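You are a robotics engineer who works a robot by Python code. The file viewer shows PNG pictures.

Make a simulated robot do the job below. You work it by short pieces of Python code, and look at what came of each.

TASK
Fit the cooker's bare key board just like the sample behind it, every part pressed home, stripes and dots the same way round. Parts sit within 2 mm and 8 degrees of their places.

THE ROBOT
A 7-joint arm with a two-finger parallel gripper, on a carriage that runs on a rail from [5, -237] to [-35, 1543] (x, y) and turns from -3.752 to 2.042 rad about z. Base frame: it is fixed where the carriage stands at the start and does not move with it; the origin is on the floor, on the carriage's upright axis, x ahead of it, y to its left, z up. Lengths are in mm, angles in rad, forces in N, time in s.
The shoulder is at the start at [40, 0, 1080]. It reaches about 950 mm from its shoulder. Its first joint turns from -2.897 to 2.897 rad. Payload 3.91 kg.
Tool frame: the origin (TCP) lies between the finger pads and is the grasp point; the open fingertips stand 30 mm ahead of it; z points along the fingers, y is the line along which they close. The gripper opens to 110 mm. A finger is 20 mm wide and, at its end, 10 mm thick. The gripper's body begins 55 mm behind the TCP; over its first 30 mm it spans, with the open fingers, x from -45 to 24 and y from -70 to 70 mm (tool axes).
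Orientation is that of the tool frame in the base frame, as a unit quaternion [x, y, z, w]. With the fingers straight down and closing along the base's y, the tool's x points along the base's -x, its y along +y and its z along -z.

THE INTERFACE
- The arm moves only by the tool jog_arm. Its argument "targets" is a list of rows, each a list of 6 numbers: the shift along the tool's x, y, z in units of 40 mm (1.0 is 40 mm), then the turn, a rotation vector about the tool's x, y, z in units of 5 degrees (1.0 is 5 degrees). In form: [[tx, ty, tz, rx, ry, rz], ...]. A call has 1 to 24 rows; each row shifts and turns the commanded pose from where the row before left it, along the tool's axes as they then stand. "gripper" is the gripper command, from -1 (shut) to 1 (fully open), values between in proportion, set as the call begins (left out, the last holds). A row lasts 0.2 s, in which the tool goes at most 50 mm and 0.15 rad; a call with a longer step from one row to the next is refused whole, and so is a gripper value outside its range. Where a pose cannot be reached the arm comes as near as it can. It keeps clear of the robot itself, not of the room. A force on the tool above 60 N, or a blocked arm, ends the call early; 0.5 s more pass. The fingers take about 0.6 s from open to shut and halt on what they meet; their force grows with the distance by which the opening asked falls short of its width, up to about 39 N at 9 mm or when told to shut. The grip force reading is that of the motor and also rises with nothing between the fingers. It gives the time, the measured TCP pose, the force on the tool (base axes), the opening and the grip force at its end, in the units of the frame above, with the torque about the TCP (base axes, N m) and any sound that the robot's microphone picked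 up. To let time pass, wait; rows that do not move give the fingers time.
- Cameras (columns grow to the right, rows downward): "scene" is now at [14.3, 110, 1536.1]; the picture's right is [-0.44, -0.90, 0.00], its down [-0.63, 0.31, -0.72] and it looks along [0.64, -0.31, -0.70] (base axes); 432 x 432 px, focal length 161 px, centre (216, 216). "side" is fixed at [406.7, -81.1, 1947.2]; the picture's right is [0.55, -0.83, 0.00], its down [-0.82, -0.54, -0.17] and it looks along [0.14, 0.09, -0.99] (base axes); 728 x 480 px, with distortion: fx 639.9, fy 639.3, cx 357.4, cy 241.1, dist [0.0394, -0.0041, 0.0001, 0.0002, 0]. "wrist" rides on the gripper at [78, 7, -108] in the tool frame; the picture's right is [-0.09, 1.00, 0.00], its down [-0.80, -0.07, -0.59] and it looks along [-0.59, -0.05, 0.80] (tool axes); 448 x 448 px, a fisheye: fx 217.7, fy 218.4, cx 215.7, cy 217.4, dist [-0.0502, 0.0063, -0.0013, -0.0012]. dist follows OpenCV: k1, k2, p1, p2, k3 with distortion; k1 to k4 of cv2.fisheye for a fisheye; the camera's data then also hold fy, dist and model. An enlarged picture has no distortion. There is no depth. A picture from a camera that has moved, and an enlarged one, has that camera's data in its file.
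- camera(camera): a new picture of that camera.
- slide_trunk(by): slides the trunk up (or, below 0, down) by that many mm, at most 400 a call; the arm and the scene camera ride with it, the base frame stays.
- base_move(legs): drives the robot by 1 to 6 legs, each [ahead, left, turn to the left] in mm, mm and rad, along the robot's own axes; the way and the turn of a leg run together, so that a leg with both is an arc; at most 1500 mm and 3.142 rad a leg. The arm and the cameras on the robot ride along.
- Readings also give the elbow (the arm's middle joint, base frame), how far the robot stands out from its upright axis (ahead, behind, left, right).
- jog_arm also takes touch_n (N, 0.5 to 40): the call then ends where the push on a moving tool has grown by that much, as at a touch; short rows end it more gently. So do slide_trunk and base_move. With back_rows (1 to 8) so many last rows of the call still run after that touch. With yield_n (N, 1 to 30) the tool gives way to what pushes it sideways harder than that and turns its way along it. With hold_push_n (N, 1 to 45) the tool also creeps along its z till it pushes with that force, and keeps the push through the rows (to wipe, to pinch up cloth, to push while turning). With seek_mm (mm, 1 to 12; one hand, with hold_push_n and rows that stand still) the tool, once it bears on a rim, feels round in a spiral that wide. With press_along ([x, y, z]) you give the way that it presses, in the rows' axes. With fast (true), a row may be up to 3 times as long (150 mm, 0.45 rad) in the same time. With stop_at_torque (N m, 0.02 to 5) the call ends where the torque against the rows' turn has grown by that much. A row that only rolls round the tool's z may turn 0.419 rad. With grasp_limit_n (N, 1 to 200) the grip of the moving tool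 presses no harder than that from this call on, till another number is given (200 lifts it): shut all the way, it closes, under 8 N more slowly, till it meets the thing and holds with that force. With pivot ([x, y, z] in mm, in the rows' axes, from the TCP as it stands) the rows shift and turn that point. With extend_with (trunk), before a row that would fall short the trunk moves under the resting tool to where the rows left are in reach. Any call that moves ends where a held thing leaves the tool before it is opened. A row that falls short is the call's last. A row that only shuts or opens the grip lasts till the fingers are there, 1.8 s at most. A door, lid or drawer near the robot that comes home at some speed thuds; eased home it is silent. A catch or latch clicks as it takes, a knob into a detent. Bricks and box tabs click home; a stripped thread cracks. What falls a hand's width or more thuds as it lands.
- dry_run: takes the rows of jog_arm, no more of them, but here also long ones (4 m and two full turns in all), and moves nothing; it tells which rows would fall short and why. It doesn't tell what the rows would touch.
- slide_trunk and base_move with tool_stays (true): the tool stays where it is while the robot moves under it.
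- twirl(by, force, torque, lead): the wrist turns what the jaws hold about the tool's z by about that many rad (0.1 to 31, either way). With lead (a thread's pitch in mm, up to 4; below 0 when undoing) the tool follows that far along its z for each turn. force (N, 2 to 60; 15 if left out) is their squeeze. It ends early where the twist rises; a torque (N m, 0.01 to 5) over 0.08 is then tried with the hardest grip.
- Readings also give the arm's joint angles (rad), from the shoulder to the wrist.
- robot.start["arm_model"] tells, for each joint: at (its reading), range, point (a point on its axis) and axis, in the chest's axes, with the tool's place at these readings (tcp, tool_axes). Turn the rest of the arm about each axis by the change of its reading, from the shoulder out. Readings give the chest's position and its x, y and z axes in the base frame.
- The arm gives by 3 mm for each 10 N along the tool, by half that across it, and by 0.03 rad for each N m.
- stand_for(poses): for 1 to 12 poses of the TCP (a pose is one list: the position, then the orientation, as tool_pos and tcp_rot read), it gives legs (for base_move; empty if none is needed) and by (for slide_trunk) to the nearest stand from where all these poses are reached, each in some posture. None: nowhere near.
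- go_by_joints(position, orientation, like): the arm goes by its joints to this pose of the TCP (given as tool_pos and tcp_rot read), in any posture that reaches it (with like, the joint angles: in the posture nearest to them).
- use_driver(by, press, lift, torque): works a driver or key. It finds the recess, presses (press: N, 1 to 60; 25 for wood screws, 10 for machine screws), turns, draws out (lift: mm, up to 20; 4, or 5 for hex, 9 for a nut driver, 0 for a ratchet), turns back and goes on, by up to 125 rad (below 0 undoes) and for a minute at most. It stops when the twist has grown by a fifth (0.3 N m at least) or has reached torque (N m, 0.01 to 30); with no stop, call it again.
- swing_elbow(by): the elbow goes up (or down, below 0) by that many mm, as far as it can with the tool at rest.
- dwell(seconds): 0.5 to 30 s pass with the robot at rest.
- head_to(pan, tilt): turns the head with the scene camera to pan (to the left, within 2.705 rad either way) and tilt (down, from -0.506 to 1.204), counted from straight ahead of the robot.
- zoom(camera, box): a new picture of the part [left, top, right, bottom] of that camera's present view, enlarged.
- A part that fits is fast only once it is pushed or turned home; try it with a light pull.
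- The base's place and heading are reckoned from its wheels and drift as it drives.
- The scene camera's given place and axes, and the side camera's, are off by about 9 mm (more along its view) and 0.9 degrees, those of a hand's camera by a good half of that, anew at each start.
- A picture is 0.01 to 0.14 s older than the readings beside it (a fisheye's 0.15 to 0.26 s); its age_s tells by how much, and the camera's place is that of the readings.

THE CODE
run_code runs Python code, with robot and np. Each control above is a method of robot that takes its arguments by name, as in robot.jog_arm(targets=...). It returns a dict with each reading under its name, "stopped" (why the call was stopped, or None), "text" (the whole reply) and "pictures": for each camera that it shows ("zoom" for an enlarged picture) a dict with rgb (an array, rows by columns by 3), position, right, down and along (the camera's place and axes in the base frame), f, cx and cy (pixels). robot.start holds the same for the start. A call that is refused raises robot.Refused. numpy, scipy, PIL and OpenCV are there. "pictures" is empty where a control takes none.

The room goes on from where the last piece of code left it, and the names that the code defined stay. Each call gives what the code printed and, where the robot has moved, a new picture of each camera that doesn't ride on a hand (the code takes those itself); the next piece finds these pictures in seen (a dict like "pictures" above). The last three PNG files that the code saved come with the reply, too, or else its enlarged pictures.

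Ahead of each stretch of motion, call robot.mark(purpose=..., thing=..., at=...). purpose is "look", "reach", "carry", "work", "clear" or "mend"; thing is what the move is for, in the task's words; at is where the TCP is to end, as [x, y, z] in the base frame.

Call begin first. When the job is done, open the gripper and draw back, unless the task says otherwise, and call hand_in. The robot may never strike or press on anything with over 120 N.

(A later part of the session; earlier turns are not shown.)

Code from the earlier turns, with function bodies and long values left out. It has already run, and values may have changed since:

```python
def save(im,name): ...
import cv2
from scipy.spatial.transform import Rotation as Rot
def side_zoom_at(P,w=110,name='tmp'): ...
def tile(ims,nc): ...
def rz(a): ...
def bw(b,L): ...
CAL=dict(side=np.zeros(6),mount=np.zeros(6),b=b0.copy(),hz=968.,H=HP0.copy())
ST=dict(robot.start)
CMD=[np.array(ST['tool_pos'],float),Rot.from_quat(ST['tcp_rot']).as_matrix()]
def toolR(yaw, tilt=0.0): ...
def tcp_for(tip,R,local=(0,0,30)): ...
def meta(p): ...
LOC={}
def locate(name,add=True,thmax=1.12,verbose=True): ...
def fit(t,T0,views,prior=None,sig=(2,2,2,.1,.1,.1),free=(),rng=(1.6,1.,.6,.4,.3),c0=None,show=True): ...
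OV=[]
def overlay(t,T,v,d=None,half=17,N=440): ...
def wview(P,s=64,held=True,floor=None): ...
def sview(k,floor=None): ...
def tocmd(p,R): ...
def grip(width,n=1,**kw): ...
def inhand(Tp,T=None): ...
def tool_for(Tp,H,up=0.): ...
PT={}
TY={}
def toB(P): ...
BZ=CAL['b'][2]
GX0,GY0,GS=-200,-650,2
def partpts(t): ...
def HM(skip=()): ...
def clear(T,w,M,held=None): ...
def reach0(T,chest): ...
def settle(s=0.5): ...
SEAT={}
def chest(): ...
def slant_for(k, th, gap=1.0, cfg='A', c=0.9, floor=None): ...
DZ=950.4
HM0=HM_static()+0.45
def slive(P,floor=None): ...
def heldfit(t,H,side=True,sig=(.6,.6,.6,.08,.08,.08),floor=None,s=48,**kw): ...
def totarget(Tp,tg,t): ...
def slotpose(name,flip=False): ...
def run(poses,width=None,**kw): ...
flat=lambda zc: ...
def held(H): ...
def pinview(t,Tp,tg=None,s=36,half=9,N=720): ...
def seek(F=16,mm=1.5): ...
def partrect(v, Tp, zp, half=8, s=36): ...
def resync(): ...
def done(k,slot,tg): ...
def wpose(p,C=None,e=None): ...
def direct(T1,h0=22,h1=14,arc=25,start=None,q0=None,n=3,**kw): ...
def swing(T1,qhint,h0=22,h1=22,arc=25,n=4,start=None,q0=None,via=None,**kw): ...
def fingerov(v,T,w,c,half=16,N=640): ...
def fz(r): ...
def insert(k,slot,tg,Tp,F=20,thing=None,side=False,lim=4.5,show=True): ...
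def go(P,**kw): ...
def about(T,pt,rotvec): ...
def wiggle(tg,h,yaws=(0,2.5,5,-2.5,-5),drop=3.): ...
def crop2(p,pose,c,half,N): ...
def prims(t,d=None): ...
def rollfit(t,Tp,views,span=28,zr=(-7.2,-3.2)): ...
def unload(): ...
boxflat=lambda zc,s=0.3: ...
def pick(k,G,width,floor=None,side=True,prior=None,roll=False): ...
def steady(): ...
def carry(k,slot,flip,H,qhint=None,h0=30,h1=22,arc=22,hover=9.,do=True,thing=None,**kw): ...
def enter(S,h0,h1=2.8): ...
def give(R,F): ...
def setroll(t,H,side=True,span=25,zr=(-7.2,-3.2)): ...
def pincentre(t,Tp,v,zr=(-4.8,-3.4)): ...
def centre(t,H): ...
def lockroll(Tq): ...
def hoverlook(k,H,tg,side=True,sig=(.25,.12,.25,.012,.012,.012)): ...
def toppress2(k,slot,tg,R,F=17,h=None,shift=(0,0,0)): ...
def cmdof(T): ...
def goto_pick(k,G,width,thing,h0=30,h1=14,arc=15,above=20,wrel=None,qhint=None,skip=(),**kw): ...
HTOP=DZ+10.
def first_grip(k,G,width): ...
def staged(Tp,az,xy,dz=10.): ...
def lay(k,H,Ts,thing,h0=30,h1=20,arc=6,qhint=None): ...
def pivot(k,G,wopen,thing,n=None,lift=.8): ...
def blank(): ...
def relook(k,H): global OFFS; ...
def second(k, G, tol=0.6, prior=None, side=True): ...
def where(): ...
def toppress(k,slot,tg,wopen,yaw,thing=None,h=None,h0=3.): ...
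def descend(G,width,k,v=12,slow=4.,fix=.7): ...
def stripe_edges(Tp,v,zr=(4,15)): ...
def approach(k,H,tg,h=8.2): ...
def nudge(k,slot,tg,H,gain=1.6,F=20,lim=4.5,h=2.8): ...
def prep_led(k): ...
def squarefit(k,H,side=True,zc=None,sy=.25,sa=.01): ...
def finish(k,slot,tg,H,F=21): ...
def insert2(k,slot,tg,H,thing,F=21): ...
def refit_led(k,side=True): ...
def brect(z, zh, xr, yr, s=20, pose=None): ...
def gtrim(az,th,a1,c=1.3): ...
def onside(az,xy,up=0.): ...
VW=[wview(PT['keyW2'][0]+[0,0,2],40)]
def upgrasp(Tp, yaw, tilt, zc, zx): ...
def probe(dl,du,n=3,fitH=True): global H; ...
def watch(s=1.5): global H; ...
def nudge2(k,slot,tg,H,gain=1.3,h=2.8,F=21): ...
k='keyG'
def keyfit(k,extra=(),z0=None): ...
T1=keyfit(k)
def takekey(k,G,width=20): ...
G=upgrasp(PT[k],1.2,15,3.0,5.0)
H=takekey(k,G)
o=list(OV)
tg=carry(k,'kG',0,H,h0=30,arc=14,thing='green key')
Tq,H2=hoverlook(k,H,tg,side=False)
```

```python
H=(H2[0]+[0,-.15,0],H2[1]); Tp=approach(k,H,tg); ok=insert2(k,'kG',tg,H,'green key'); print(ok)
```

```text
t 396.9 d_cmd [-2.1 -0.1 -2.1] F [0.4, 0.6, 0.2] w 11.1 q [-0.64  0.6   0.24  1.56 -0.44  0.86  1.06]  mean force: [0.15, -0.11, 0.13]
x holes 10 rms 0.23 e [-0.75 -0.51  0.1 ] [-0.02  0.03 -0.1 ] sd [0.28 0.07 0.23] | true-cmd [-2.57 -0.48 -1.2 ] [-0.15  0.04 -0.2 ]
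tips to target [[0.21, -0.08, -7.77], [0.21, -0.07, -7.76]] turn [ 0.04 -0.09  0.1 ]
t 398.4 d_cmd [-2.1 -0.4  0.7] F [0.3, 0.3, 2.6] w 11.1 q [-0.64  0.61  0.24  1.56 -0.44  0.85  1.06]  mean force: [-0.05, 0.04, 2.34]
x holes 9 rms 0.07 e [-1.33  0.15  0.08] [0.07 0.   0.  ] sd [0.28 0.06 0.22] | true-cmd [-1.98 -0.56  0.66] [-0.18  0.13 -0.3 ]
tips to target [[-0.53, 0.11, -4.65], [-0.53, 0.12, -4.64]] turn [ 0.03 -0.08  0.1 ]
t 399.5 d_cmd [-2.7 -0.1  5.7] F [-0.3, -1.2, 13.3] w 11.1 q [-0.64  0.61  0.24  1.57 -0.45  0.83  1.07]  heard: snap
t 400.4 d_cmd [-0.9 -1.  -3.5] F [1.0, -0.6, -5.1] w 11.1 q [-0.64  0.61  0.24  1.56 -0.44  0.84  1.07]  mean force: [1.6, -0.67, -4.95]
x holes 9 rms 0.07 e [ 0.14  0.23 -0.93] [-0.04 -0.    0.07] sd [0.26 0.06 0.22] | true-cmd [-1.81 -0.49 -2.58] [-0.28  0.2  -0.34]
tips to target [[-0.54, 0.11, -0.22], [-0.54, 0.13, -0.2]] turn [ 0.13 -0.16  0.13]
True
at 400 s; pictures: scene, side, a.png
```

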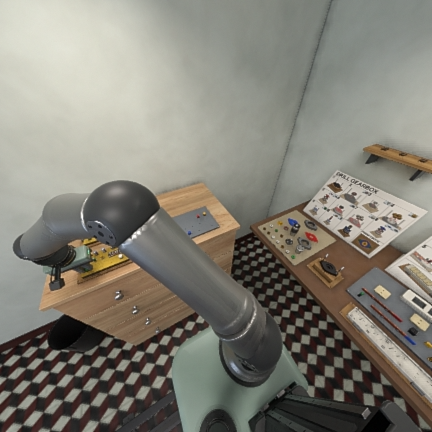

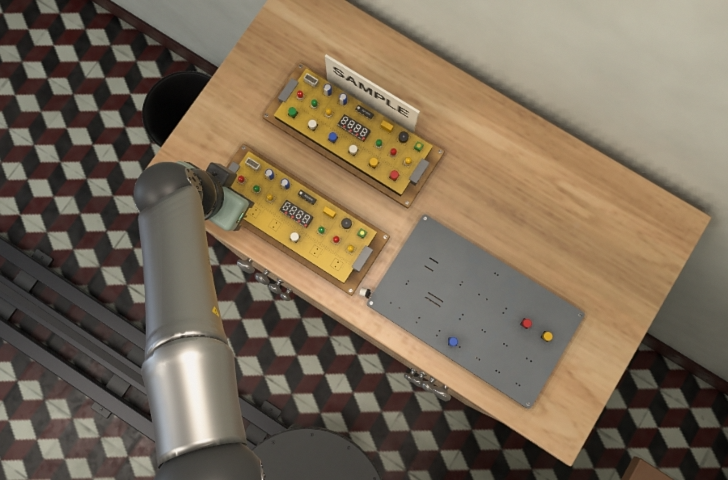

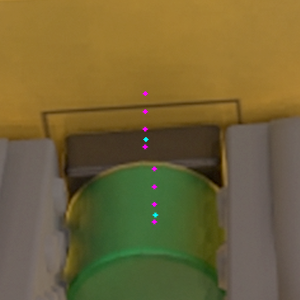

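```python
unload(); k='keyW2'; v=sview('n_'+k); vw=dict(VW[0]); 
T1=fit('key',PT[k],[v,vw],sig=(1,1,2,.1,.1,.1),show=False,rng=(1.6,1,.6,.4,.3)); 
print('lowest',(partpts('key')@T1[1].T+T1[0])[:,2].min()-DZ,'pin tips',[(T1[0]+T1[1]@[s*4,0,-6.1]) for s in(1,-1)])
o=[overlay('key',T1,vv,half=20,N=600) for vv in (v,vw)]
a=brect(v['p'],HTOP-BZ,(-60,-20),(-175,-125),s=15); save(np.hstack(o+[a[:, 75:675]]),'a.png')
print(toB(T1[0][None])); print(np.array([HM0[int((-40-GX0)*GS),int((y-GY0)*GS)] for y in range(-170,-118)]).round(0))
```

```text
fit key pos [491.34 -46.74 959.73] axis [-0.24  0.92 -0.3 ] x [-0.97 -0.2   0.16] moved [-0.05 -0.01  0.42] [ 0.1  -0.63  0.02] sd [0.05 0.06 0.12] [0.63 0.84 0.4 ] {}
lowest -0.7925834548908597 pin tips [array([488.96, -53.17, 962.22]), array([496.69, -51.55, 960.96])]
[[ -40.95 -161.03  -14.18]]
[-14. -14. -14. -14. -14. -14. -24. -24. -24. -24. -24. -24. -24. -24. -24. -24. -24. -24. -24. -24. -24. -24. -24. -24. -24. -24. -24. -24. -24. -24. -14.
 -14. -14. -14. -14. -14. -14. -14. -14. -14. -14. -14. -14. -14. -14. -14. -14. -14. -14. -14.   0.   0.]
at 400 s; pictures: a.png
```

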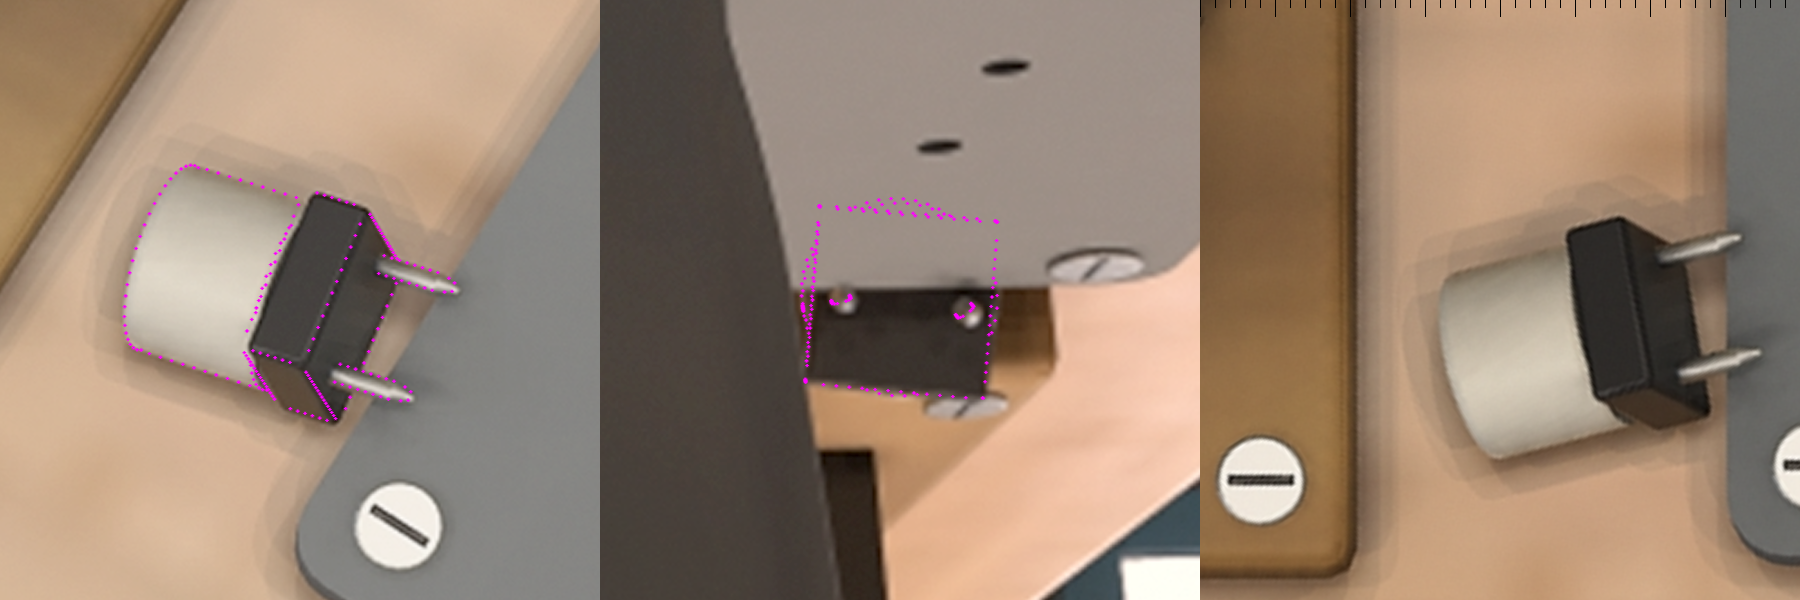

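```python
PT[k]=T1
def gW(T1,yaw=93.5):
    R=toolR(yaw,-8); c=toB((T1[0]+T1[1]@[0,0,7])[None])[0]; tip=np.r_[bw(CAL['b'],(c[0],-153.0))[0][:2],DZ+3.7]; return tcp_for(tip,R),R
G=gW(T1); M=HM([k]); print(clear(G,23,M),reach0(G,chest()))
print([clear((G[0]+[0,dy,0],G[1]),23,M)['fing'] for dy in(-3,-2,-1,0,1,2,3)])
P_=partpts('key')@T1[1].T+T1[0]; L=(P_-G[0])@G[1]; print('key across the opening',L[:,1].min(),L[:,1].max())
T=goto_pick(k,G,23,'white key lying between board and holder',skip=['keyG'],wrel=17,h0=28,arc=8,above=24,qhint=reach0(G,chest())[0])
vs=[wview(T1[0]+T1[1]@[0,0,5],64),sview('n_'+k)]
T1=fit('key',T1,vs,sig=(1,1,1,.05,.05,.05),rng=(1.,.6,.4,.3)); PT[k]=T1
```

```text
{'fing': 2.3, 'body': 56.5, 'motor': 59.0, 'cam': 129.1, 'wrist': 102.3} (array([-0.41,  0.45,  0.  ,  1.89, -0.17,  0.86, -1.1 ]), np.float64(1.413367993409943e-12))
[-5.0, -4.9, 2.3, 2.3, -1.7, -7.7, -7.7]
key across the opening -7.062827520203749 7.47911914406613
swing 17 err 0.0 max step [0.06 0.02 0.03 0.03 0.01 0.03 0.17] end [ 0.04  0.47  0.57  1.86 -0.46  0.98 -0.87]
t 402.0 d_cmd [-3.8 -0.1  0.3] F [-0.4, -1.3, -0.3] w 17.5 q [-0.62  0.57  0.26  1.55 -0.42  0.89  1.  ]  
rows 18 clear {'fing': (15.7, 11.7), 'body': (80.1, 14.7), 'motor': (83.2, 14.7), 'cam': (153.3, 14.7), 'wrist': (125.7, 14.7)}
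t 405.7 d_cmd [-2.5  0.4 -0.8] F [-0.3, -0.5, -0.4] w 23.3 q [ 0.03  0.46  0.55  1.87 -0.44  0.98 -0.88]  mean force: [-0.11, 0.03, -0.22]
x holes 12 rms 0.09 e [-1.76  0.33  0.19] [-0.08 -0.04  0.01] sd [0.11 0.13 0.05] | true-cmd [-3.19  0.11 -0.26] [ 0.17 -0.06 -0.2 ]
fit key pos [491.35 -46.74 959.97] axis [-0.24  0.92 -0.3 ] x [-0.97 -0.21  0.15] moved [0.   0.01 0.27] [ 0.38 -0.28  0.17] sd [0.04 0.06 0.22] [0.56 0.75 0.32] {}
at 406 s; pictures: scene, side, fit.png
```

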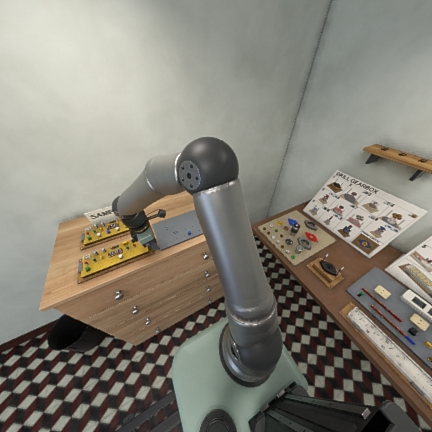

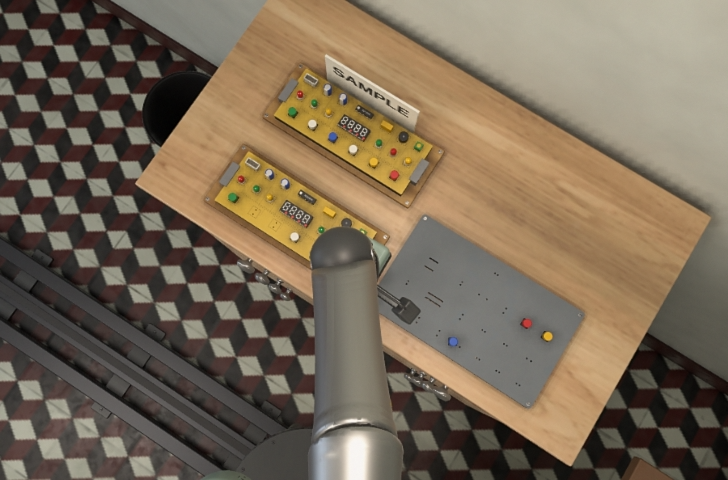

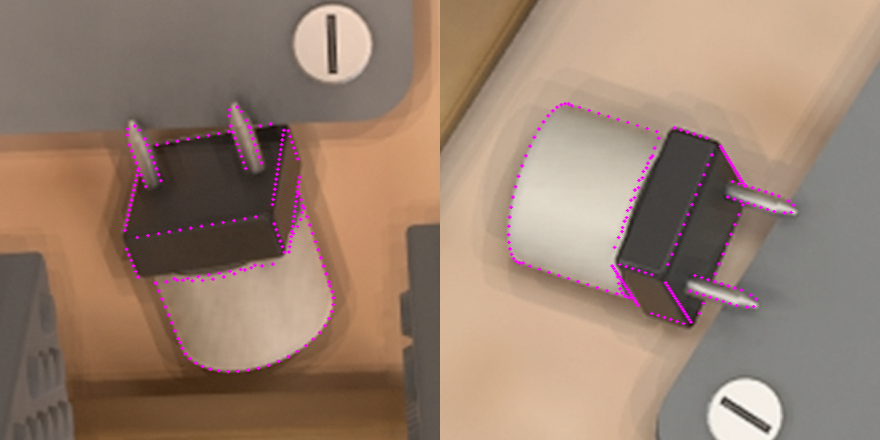

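```python
G=gW(T1,92.); r=descend(G,23,k,fix=.8); assert not r['stopped']
grip(0,n=2); T=locate('x',add=False); print('vs plan',T[0]-G[0])
c=T1[0]+T1[1]@[0,0,8]; a=T1[1][:,2]; Rz=rz(np.radians(92)-np.arctan2(a[1],a[0])); Tg=(c+Rz@(T1[0]-c),Rz@T1[1]); H=inhand(Tg); H=(H[0]*[1,0,1],H[1])
Tq,H=heldfit('key',H,side=False,sig=(1.2,1.2,.7,.1,.15,.06),prior=lambda Q:[((Q[0]+Q[1]@[0,0,8]-T[0])@T[1][:,1])/.3])
```

```text
clear at grasp {'fing': 2.3, 'body': 55.9, 'motor': 59.0, 'cam': 129.1, 'wrist': 101.5}
t 408.0 d_cmd [-1.9 -0.1 -0.3] F [-0.7, 0.1, -0.5] w 23.3 q [ 0.01  0.5   0.53  1.89 -0.47  0.93 -0.84]  
x holes 6 rms 0.06 e [-1.63  0.13 -0.  ] [-0.08  0.04 -0.01] sd [0.24 0.3  0.1 ] | true-cmd [-2.1  -0.36 -0.63] [0.22 0.   0.19]
off plan [ 0.45 -0.61 -0.4 ]
t 408.8 d_cmd [-2.5 -0.7 -2. ] F [0.9, -0.2, 0.5] w 11.7 q [ 0.    0.51  0.52  1.88 -0.47  0.93 -0.83]  mean force: [0.09, 0.23, 0.36]
x holes 6 rms 0.07 e [-0.59 -0.48  0.33] [-0.07 -0.02 -0.02] sd [0.23 0.3  0.1 ] | true-cmd [-2.02 -0.5  -1.48] [-0.03  0.07 -0.15]
vs plan [ 0.53 -0.76 -1.25]
fit key pos [490.38 -47.39 959.72] axis [-0.03  0.97 -0.26] x [-1.   -0.01  0.05] moved [ 0.08 -0.34  0.04] [ 2.66 -5.75  1.26] sd [0.14 0.24 0.56] [0.79 2.63 0.88] {}
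in hand [ 8.69 -0.02 24.33] change [ 0.39 -0.02  0.31] [ 5.96 -2.45 -0.42] corners along the part [-0.64, 19.22]
at 409 s; pictures: scene, side, fit.png
```

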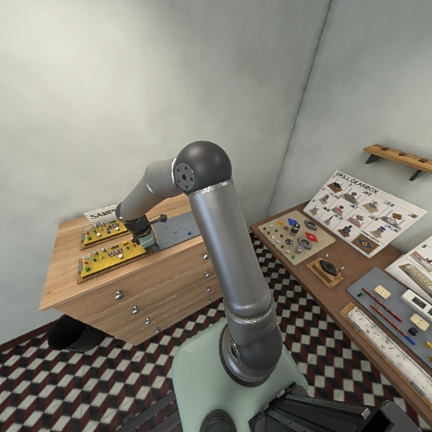

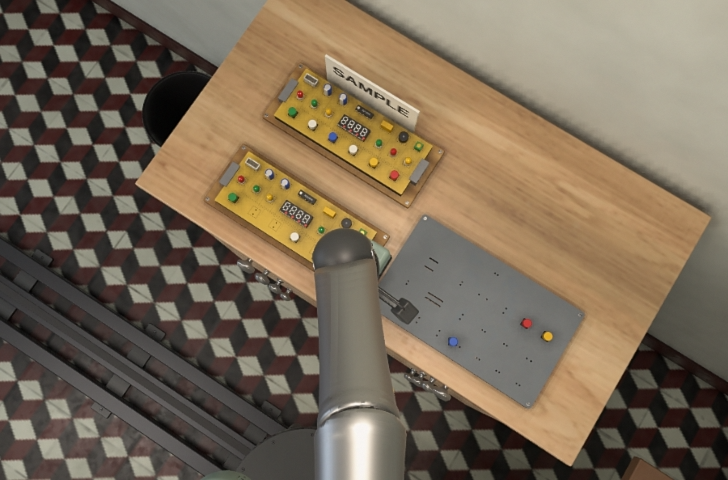

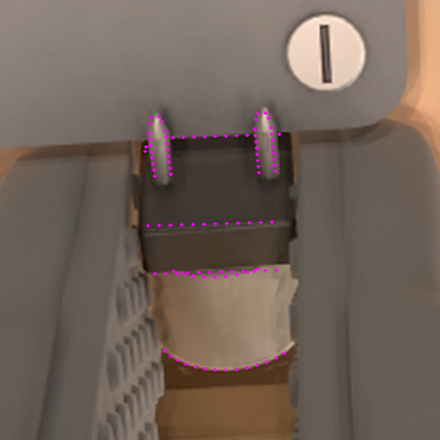

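```python
Tq=held(H); yl=LOC['T'][1][:,1]; a=Tq[1][:,2]; p_=np.arcsin(a[2]); 
Rl=min([Rot.from_rotvec(yl*s*p_).as_matrix() for s in(1,-1)],key=lambda R:abs((R@a)[2]))
Ts=staged((Tq[0],Rl@Tq[1]),97,(561,-196)); Ts=(np.r_[Ts[0][:2],HTOP+6.42+.7],Ts[1]); L=tool_for(Ts,H); print(Ts,L[1][:,2],clear(L,20,HM([k])))
r=lay(k,H,Ts,'white key',h0=32,h1=14,arc=4); settle(); Tq=relook(k,H); T=LOC['T']; print('corner',(T[0]+T[1]@[10,0,30])[2]-HTOP)
Tq2,_=heldfit('key',H,side=False,sig=(.5,.5,.5,.03,.03,.03)); save(tile(OV,1),'fit.png')
```

```text
(array([ 561.  , -196.  ,  967.52]), array([[-0.99,  0.06, -0.12],
       [-0.12,  0.01,  0.99],
       [ 0.06,  1.  , -0.  ]])) [-0.02  0.12 -0.99] {'fing': 1.3, 'body': 74.0, 'motor': 92.7, 'cam': 103.8, 'wrist': 126.6}
direct 9 err 0.0 max step [0.11 0.03 0.02 0.03 0.05 0.03 0.15] end [ 0.48  0.58  0.61  1.74 -0.26  0.94 -1.49]
rows 16 clear {'fing': (1.5, 12.7), 'body': (59.4, 0.0), 'motor': (62.5, 0.0), 'cam': (104.0, 12.7), 'wrist': (104.9, 0.0), 'part': (1.0, 12.7)}
t 412.1 d_cmd [-1.6 -0.7 -1.3] F [0.1, 0.1, 0.0] w 11.6 q [ 0.49  0.59  0.62  1.76 -0.27  0.92 -1.48]  mean force: [-0.17, 0.39, 0.19]
x holes 19 rms 0.15 e [-1.15 -0.4  -0.79] [ 0.01 -0.08  0.09] sd [0.07 0.07 0.05] | true-cmd [-3.19 -0.31 -0.55] [-0.08 -0.22 -0.17]
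part vs planned [-1.22 -0.75 -0.34]
corner 0.9973335868922959
fit key pos [ 559.8  -196.76  967.17] axis [-0.12  0.99 -0.  ] x [-0.99 -0.12  0.05] moved [-0.   -0.01 -0.02] [-0.07  0.06  0.12] sd [0.15 0.29 0.37] [0.88 1.48 0.91] {}
in hand [ 8.7  -0.03 24.34] change [ 0.02 -0.01  0.01] [-0.08  0.06 -0.12] corners along the part [-0.62, 19.24]
at 413 s; pictures: scene, side, fit.png
```

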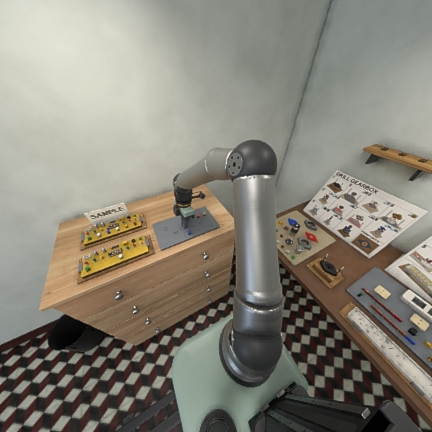

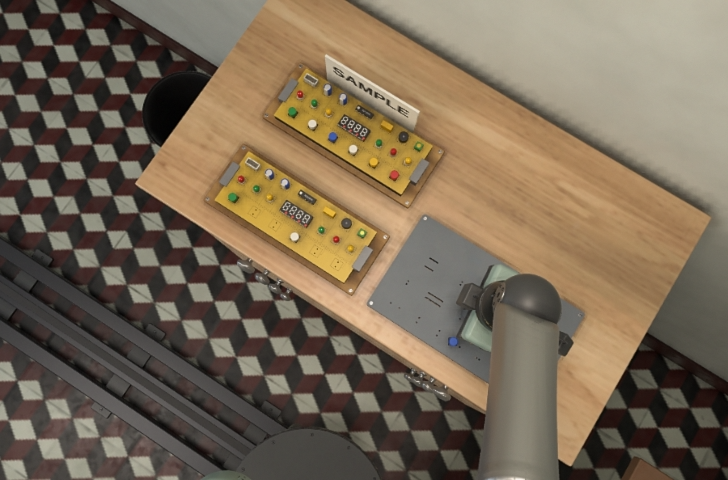

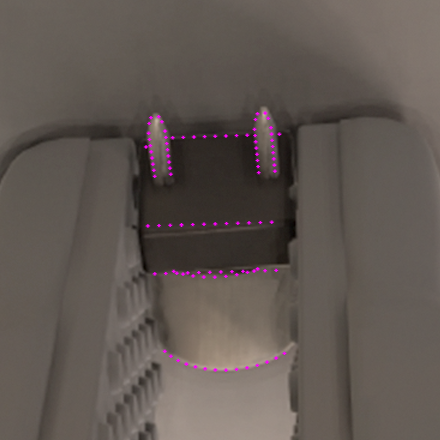

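```python
PT[k]=(np.r_[Tq[0][:2],HTOP+6.42],Tq[1]); G2=slant_for(k,61,1.3,c=1.4,floor=HTOP); print(clear(G2,20,HM([k])))
T=pivot(k,G2,20,'white key')
c=PT[k][0]+PT[k][1]@[0,0,4]; vs=[wview(c,56),slive(c)]
T1=fit('key',PT[k],vs,sig=(1.5,1.5,1.5,.1,.06,.1),prior=lambda Q:[(Q[0][2]-HTOP-6.4)/.25,Q[1][2,2]/.02]); print(inhand(T1)); rollfit('key',T1,vs,span=20)
```

```text
a1 11.0
{'fing': 1.4, 'body': 29.5, 'motor': 10.9, 'cam': 126.5, 'wrist': 26.9}
rows 15 clear {'fing': (1.5, 0.0), 'body': (29.7, 11.7), 'motor': (11.1, 11.7), 'cam': (104.0, 0.0), 'wrist': (27.9, 11.7)}
t 416.0 d_cmd [-0.9 -0.2  0. ] F [-0.6, -1.0, 0.0] w 20.3 q [-0.3   0.73  0.15  1.74 -1.1   1.42 -0.62]  mean force: [0.06, -0.05, -0.11]
x holes 16 rms 0.08 e [-1.01 -0.5  -0.33] [-0.09  0.03  0.05] sd [0.12 0.06 0.08] | true-cmd [-2.52  0.16 -0.43] [-0.1   0.01 -0.11]
fit key pos [ 559.85 -197.68  966.52] axis [-0.14  0.99 -0.  ] x [-0.99 -0.14 -0.02] moved [-0.09 -0.95 -0.29] [ 0.66 -4.19  1.39] sd [0.04 0.06 0.14] [0.47 0.75 0.34] {}
(array([-0.02, -0.67, 37.91]), array([[-0.01,  0.88, -0.48],
       [ 1.  ,  0.02,  0.03],
       [ 0.03, -0.48, -0.88]]))
roll ['best -2.0 (-2.5..-2.0) ncc 0.92', 'best -12.0 (-13.5..1.5) ncc 0.93'] joint -2.0
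at 416 s; pictures: scene, side, fit.png
```

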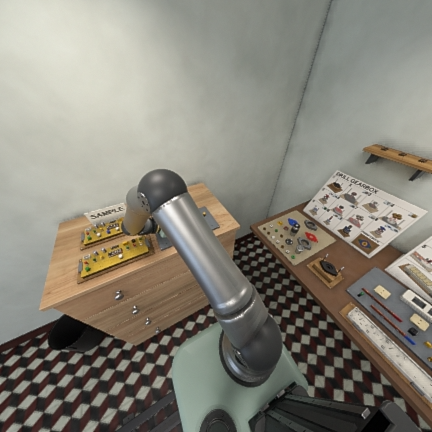

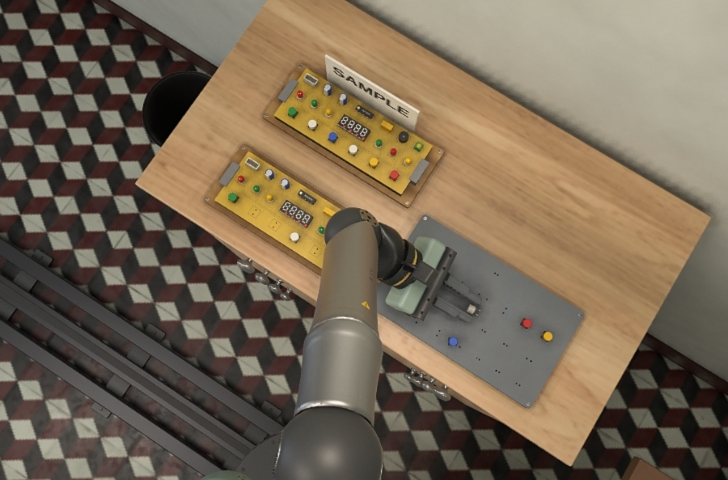

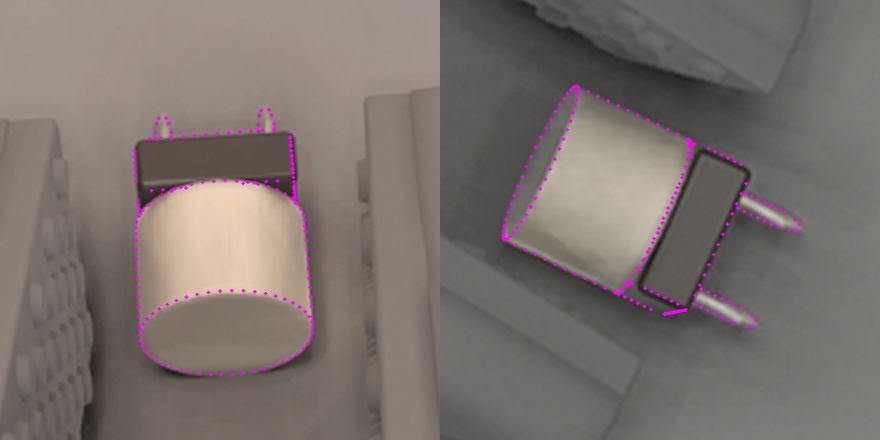

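```python
PT[k]=(T1[0],T1[1]@rz(np.radians(-1.5))); G2=slant_for(k,61,1.6,c=1.3,floor=HTOP)
g_=tocmd(*G2); print(g_[0]-CMD[0]); run([g_,g_]); grip(0,n=2); T=locate('x',add=False); H=inhand(PT[k]); print(H[0]); H=(H[0]*[1,0,1],H[1]); T0=held(H)
Tq,H=heldfit('key',H,side=True,prior=lambda Q:[(Q[0][2]-HTOP-6.3)/.3,(Q[1][:,2]@T[1][:,1])/.02,Q[1][2,2]/.03],sig=(.6,.6,.6,.04,.04,.04),show=False,rng=(1.,.6,.4,.3))
c=Tq[0]+Tq[1]@[0,0,-3]; a=rollfit('key',Tq,[wview(c,60)],span=12)
save(tile(OV+[pinview('key',Tq,None,s=40,half=10,N=440)],3),'fit.png')
for fl in (0,1):
    I=tool_for(slotpose('kW1',fl),H); print(fl,I[1][:,2],clear(I,18,HM([k])),reach0(I,chest()))
```

```text
a1 11.3
[-0.13 -0.52  0.13]
t 416.5 d_cmd [ 0.1  0.3 -1.9] F [-0.2, 0.8, -1.4] w 20.3 q [-0.3   0.73  0.15  1.76 -1.12  1.4  -0.62]  
t 417.3 d_cmd [ 0.3  0.4 -2. ] F [0.2, 0.3, 0.1] w 10.9 q [-0.3   0.73  0.15  1.76 -1.12  1.4  -0.62]  mean force: [-0.17, 0.02, -0.02]
x holes 18 rms 0.19 e [-1.66 -0.66 -0.04] [-0.04  0.06 -0.03] sd [0.11 0.05 0.07] | true-cmd [-2.17  0.11 -0.96] [-0.15  0.11 -0.1 ]
[ 0.07  0.31 37.2 ]
fit key pos [ 560.17 -197.85  966.38] axis [-0.14  0.99  0.01] x [-0.99 -0.14 -0.06] moved [ 0.02 -0.21 -0.04] [ 0.9  -0.54 -0.05] sd [0.09 0.06 0.15] [0.54 1.18 0.5 ] {}
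in hand [ 0.05  0.02 37.45] change [-0.02  0.02  0.25] [ 0.28 -0.82  0.6 ] corners along the part [1.88, 11.31]
roll ['best -0.5 (-0.5..-0.5) ncc 0.93'] joint -0.5
0 [ 0.04 -0.47 -0.88] {'fing': 1.4, 'body': 64.5, 'motor': 82.7, 'cam': 92.0, 'wrist': 113.3} (array([-0.83,  0.87, -0.  ,  1.13, -0.35,  1.5 ,  2.41]), np.float64(5.181049700862911e-13))
1 [-0.04  0.47 -0.88] {'fing': 1.4, 'body': 61.6, 'motor': 84.2, 'cam': 68.0, 'wrist': 99.0} (array([-0.51,  0.54,  0.  ,  1.72,  0.66,  0.77, -1.6 ]), np.float64(2.9356246152352997e-13))
at 417 s; pictures: scene, side, fit.png
```

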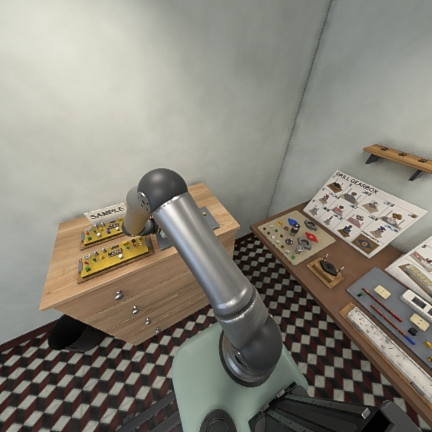

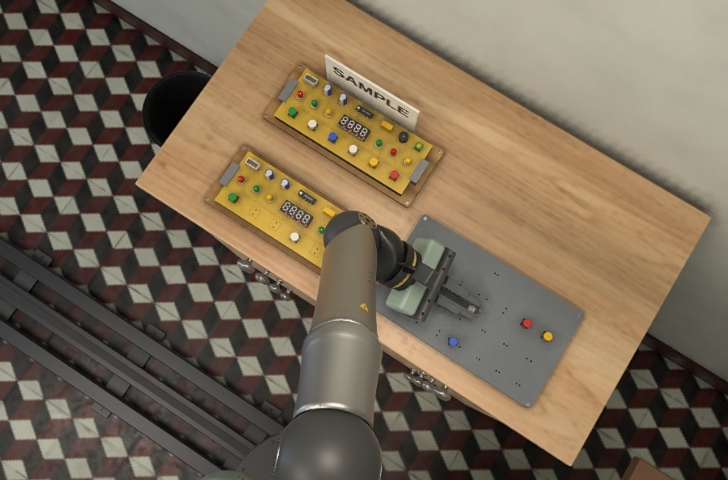

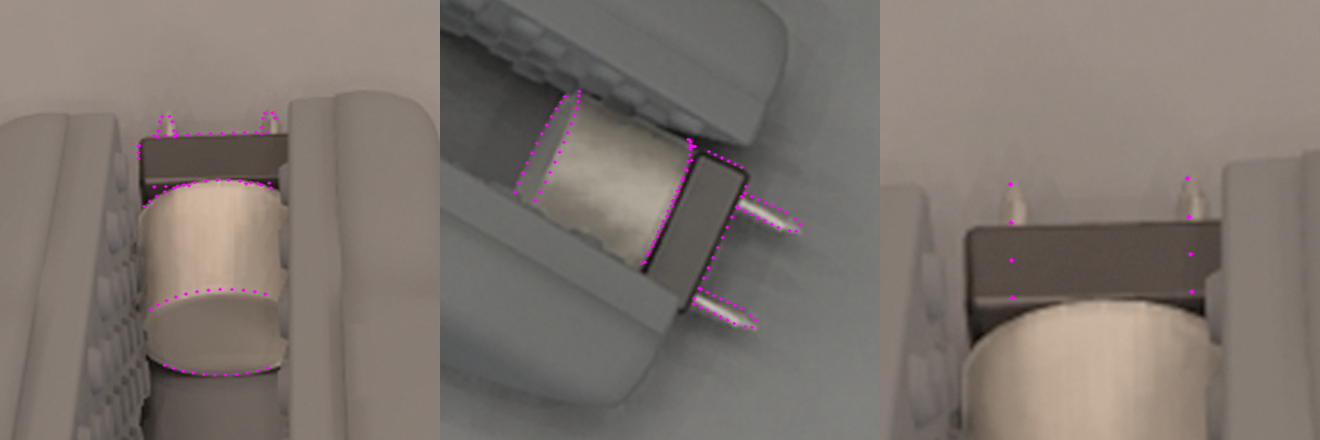

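```python
H=(H[0]+[0,.18,0],H[1]@rz(np.radians(-.5)))
tg=carry(k,'kW1',1,H,qhint=[-0.51,0.54,0,1.72,0.66,0.77,-1.6],thing='white key')
Tq,H2=hoverlook(k,H,tg,side=False); c=Tq[0]+Tq[1]@[0,0,-3]; rollfit('key',held(H),[wview(c,60)],span=12)
save(tile(OV+[pinview('key',held(H),tg,s=40,half=10,N=440),pinview('key',Tq,tg,s=40,half=10,N=440)],3),'a.png')
```

```text
swing 17 err 0.0 max step [0.03 0.03 0.05 0.07 0.11 0.14 0.07] end [ 0.04  0.66  0.76  1.71  0.    0.68 -1.11]
seat clear {'fing': 1.4, 'body': 61.6, 'motor': 84.2, 'cam': 68.0, 'wrist': 99.0}
rows 20 clear {'fing': (5.0, 0.0), 'body': (33.2, 0.0), 'motor': (14.6, 0.0), 'cam': (72.8, 16.7), 'wrist': (32.5, 0.0), 'part': (3.9, 0.0)}
t 421.4 d_cmd [-2.4  0.6  0.8] F [0.0, -0.3, 4.9] w 11.4 q [ 0.03  0.65  0.75  1.72  0.02  0.68 -1.12]  mean force: [-0.15, 0.25, 3.24]
x holes 5 rms 0.11 e [-0.48  0.24 -0.79] [-0.03  0.01 -0.01] sd [0.27 0.09 0.19] | true-cmd [-2.89  0.03  0.88] [ 0.27  0.08 -0.23]
as gripped: tips to target [[2.47, -0.11, -10.26], [2.47, -0.14, -10.27]] turn [-0.27 -0.08  0.23]
fit key pos [494.07 171.5  984.11] axis [ 0.   -0.01  1.  ] x [-1.   -0.02  0.  ] moved [ 0.03 -0.06 -0.08] [0.09 0.09 0.  ] sd [0.09 0.23 0.18] [0.64 0.59 0.11] {}
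in hand [ 0.13  0.19 37.5 ] change [ 0.08 -0.01  0.04] [-0.07 -0.1   0.04] corners along the part [1.97, 11.38]
tips to target [[2.47, -0.07, -10.18], [2.47, -0.1, -10.2]] turn [-0.36 -0.17  0.23]
roll ['best -2.5 (-3.0..-1.0) ncc 0.25'] joint -2.5
at 422 s; pictures: scene, side, a.png
```

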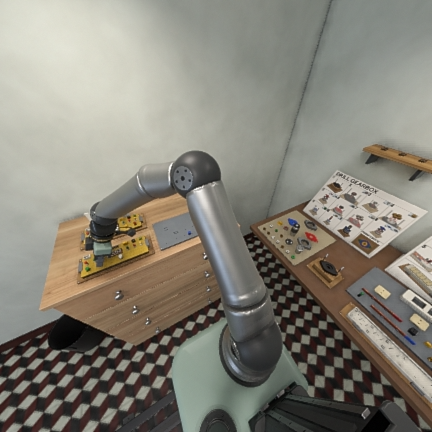

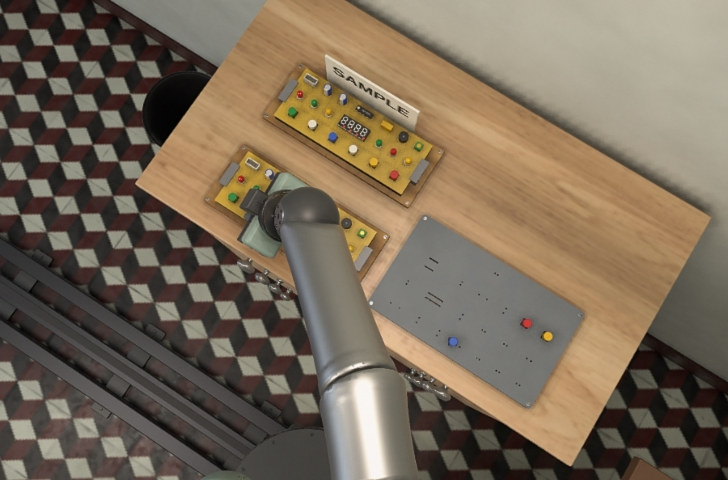

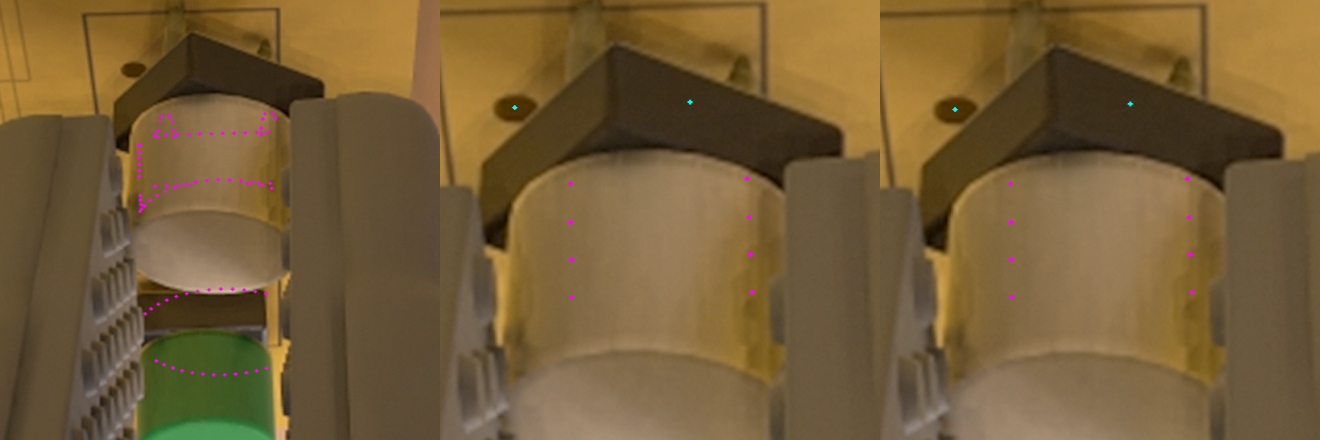

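```python
T=LOC['T']; v=wview(Tq[0]+[0,-3,-3],64); s_=slive(Tq[0])
gm=lambda im,N:(255*(cv2.resize(im,N,interpolation=cv2.INTER_CUBIC)/255.)**.65).astype(np.uint8)
zb=side_zoom_at(bw(CAL['b'],(0,-50))[0],w=150,name='tmpb')
save(np.hstack([gm(v['p']['rgb'],(800,800)),cv2.resize(zb['rgb'],(1000,660)).repeat(1,0).tolist() and np.vstack([cv2.resize(zb['rgb'],(1000,660)),np.zeros((140,1000,3),np.uint8)])]),'a.png'); print(ST['text'])
```

```text
clock: 421.9
tool_pos: [496.4, 154.5, 1017.1]
tcp_rot: [0.715, -0.655, -0.18, -0.165]
ft_force: [-0.6, 0.2, 5.4]
mean force: [-0.19, -0.06, 4.88]
torque: [0.06, 0.0, -0.02]
gripper_width: 11.4
finger_force: 38.9
joint angles: [0.031, 0.646, 0.749, 1.721, 0.023, 0.679, -1.121]
elbow: [299.4, -182.4, 1369.2]
trunk travel left (down, up): [-527.0, 63.0]
robot x, y, heading: [2.2, -200.8, -0.003]
stands out: [560.0, 209.0, 1955.0, 250.0]
chest position: [4.2, -199.7, 1081.9]
chest axes: [[1.0, 0.0, 0.0002], [0.0, 1.0, 0.0001], [-0.0002, -0.0001, 1.0]]
head pan, tilt: [-0.456, 0.773]
at 422 s; pictures: a.png
```

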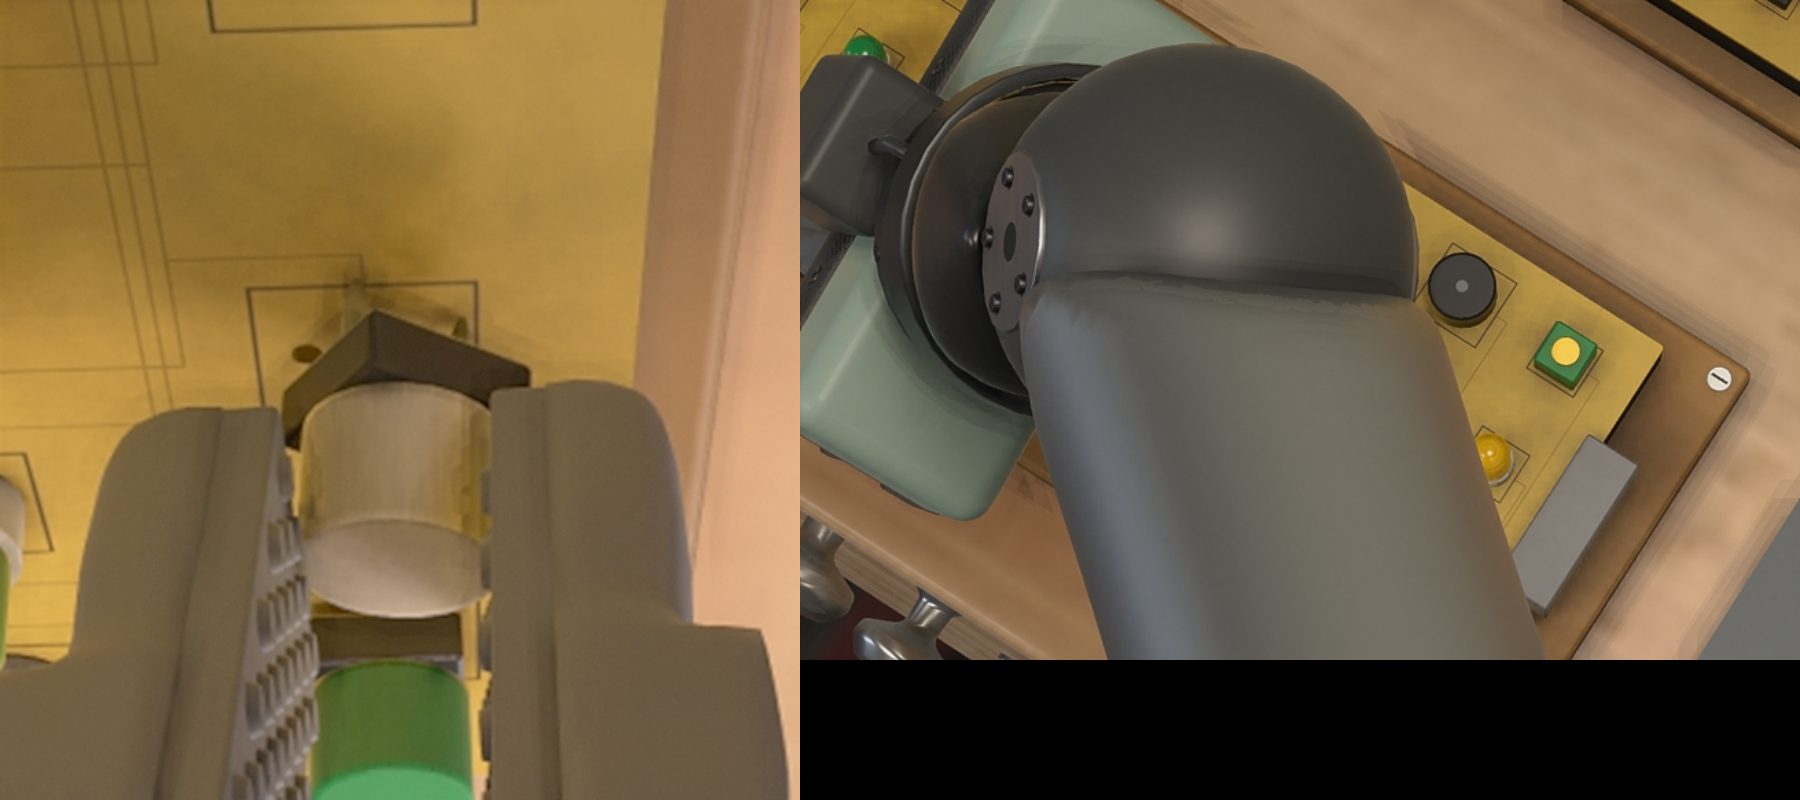

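```python
T=locate('x',add=False); T0=held(H); vv=wview(T0[0]+[0,-3,-2],56); res=[]
for roll in (35,-35):
  for dy in (-2,-4):
    Ti=(np.array([T0[0][0]-.7,T0[0][1]+dy,BZ+5.9]),T0[1]@rz(np.radians(roll)))
    Tf=fit('key',Ti,[vv],sig=(2,2,2,.06,.06,.15),show=False,prior=lambda Q:[(Q[0][2]-BZ-5.9)/.15],rng=(2.,1.4,1,.6,.4,.3)); res.append((Tf,OV[0])); print(inhand(Tf)[0])
save(tile([r_[1] for r_ in res],4),'a.png')
```

```text
x holes 5 rms 0.11 e [-0.48  0.24 -0.79] [-0.03  0.01 -0.01] sd [0.27 0.09 0.19] | true-cmd [-2.89  0.03  0.88] [ 0.27  0.08 -0.23]
fit key pos [493.81 166.61 979.81] axis [0.09 0.02 1.  ] x [-0.84 -0.54  0.08] moved [ 1.03 -2.79 -0.03] [-1.39  4.78 -3.45] sd [0.11 0.25 0.15] [0.96 0.72 1.94] {}
[ 6.44  0.87 38.96]
fit key pos [493.81 166.59 979.83] axis [0.08 0.01 1.  ] x [-0.84 -0.54  0.07] moved [ 1.   -0.84 -0.01] [-1.15  4.52 -3.52] sd [0.11 0.25 0.15] [0.92 0.66 1.89] {}
[ 6.45  0.88 38.94]
fit key pos [494.   166.57 979.8 ] axis [0.06 0.05 1.  ] x [-0.85  0.53  0.03] moved [ 1.06 -2.62 -0.04] [-2.94  3.53  2.35] sd [0.08 0.22 0.14] [0.6  0.61 1.17] {}
[ 6.49  0.69 38.95]
fit key pos [494.   166.54 979.82] axis [0.06 0.05 1.  ] x [-0.85  0.52  0.03] moved [ 1.06 -0.64 -0.02] [-2.99  3.54  2.48] sd [0.08 0.22 0.14] [0.6  0.6  1.17] {}
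[ 6.52  0.69 38.92]
at 422 s; pictures: a.png
```

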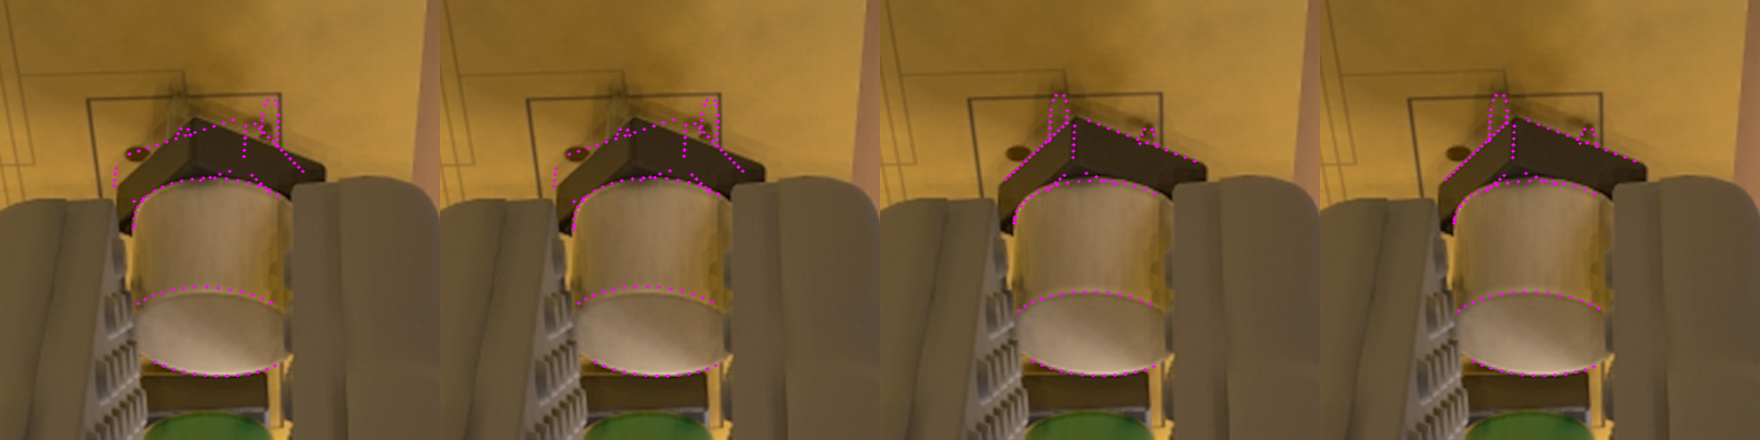

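```python
Tf=res[3][0]; H=inhand(Tf); settle(1.0); print(ST['mean force'],ST['gripper_width']); locate('x',add=False)
Tq,H=heldfit('key',H,side=False,sig=(.5,.5,.5,.04,.04,.04),prior=lambda Q:[(Q[0][2]-BZ-5.9)/.15],rng=(.8,.5,.3),show=False)
I=tool_for(tg,H); print(I[1][:,2],clear(I,12,HM([k])),clear(I,18,HM([k])),reach0(I,chest()))
save(tile(OV+[pinview('key',Tq,tg,s=44,half=12,N=440)],2),'a.png')
```

```text
[0.2, 0.21, 4.65] 11.4
x holes 5 rms 0.13 e [-0.4   0.23 -0.69] [-0.04  0.03 -0.  ] sd [0.27 0.09 0.19] | true-cmd [-2.81  0.13  0.89] [ 0.28  0.08 -0.23]
fit key pos [494.08 166.63 979.82] axis [0.06 0.05 1.  ] x [-0.85  0.52  0.03] moved [ 0.02 -0.   -0.01] [-0.09  0.14  0.23] sd [0.08 0.2  0.13] [0.58 0.59 1.07] {}
in hand [ 6.53  0.69 38.92] change [ 0.02 -0.    0.  ] [-0.24  0.08 -0.13] corners along the part [5.89, 16.17]
[-0.27  0.44 -0.86] {'fing': 4.3, 'body': 54.3, 'motor': 84.2, 'cam': 58.9, 'wrist': 96.2} {'fing': 4.1, 'body': 54.3, 'motor': 84.2, 'cam': 58.9, 'wrist': 96.2} (array([-0.48,  0.66,  0.  ,  1.52,  0.62,  1.09, -2.09]), np.float64(1.6686262882727107e-13))
at 423 s; pictures: scene, side, a.png
```

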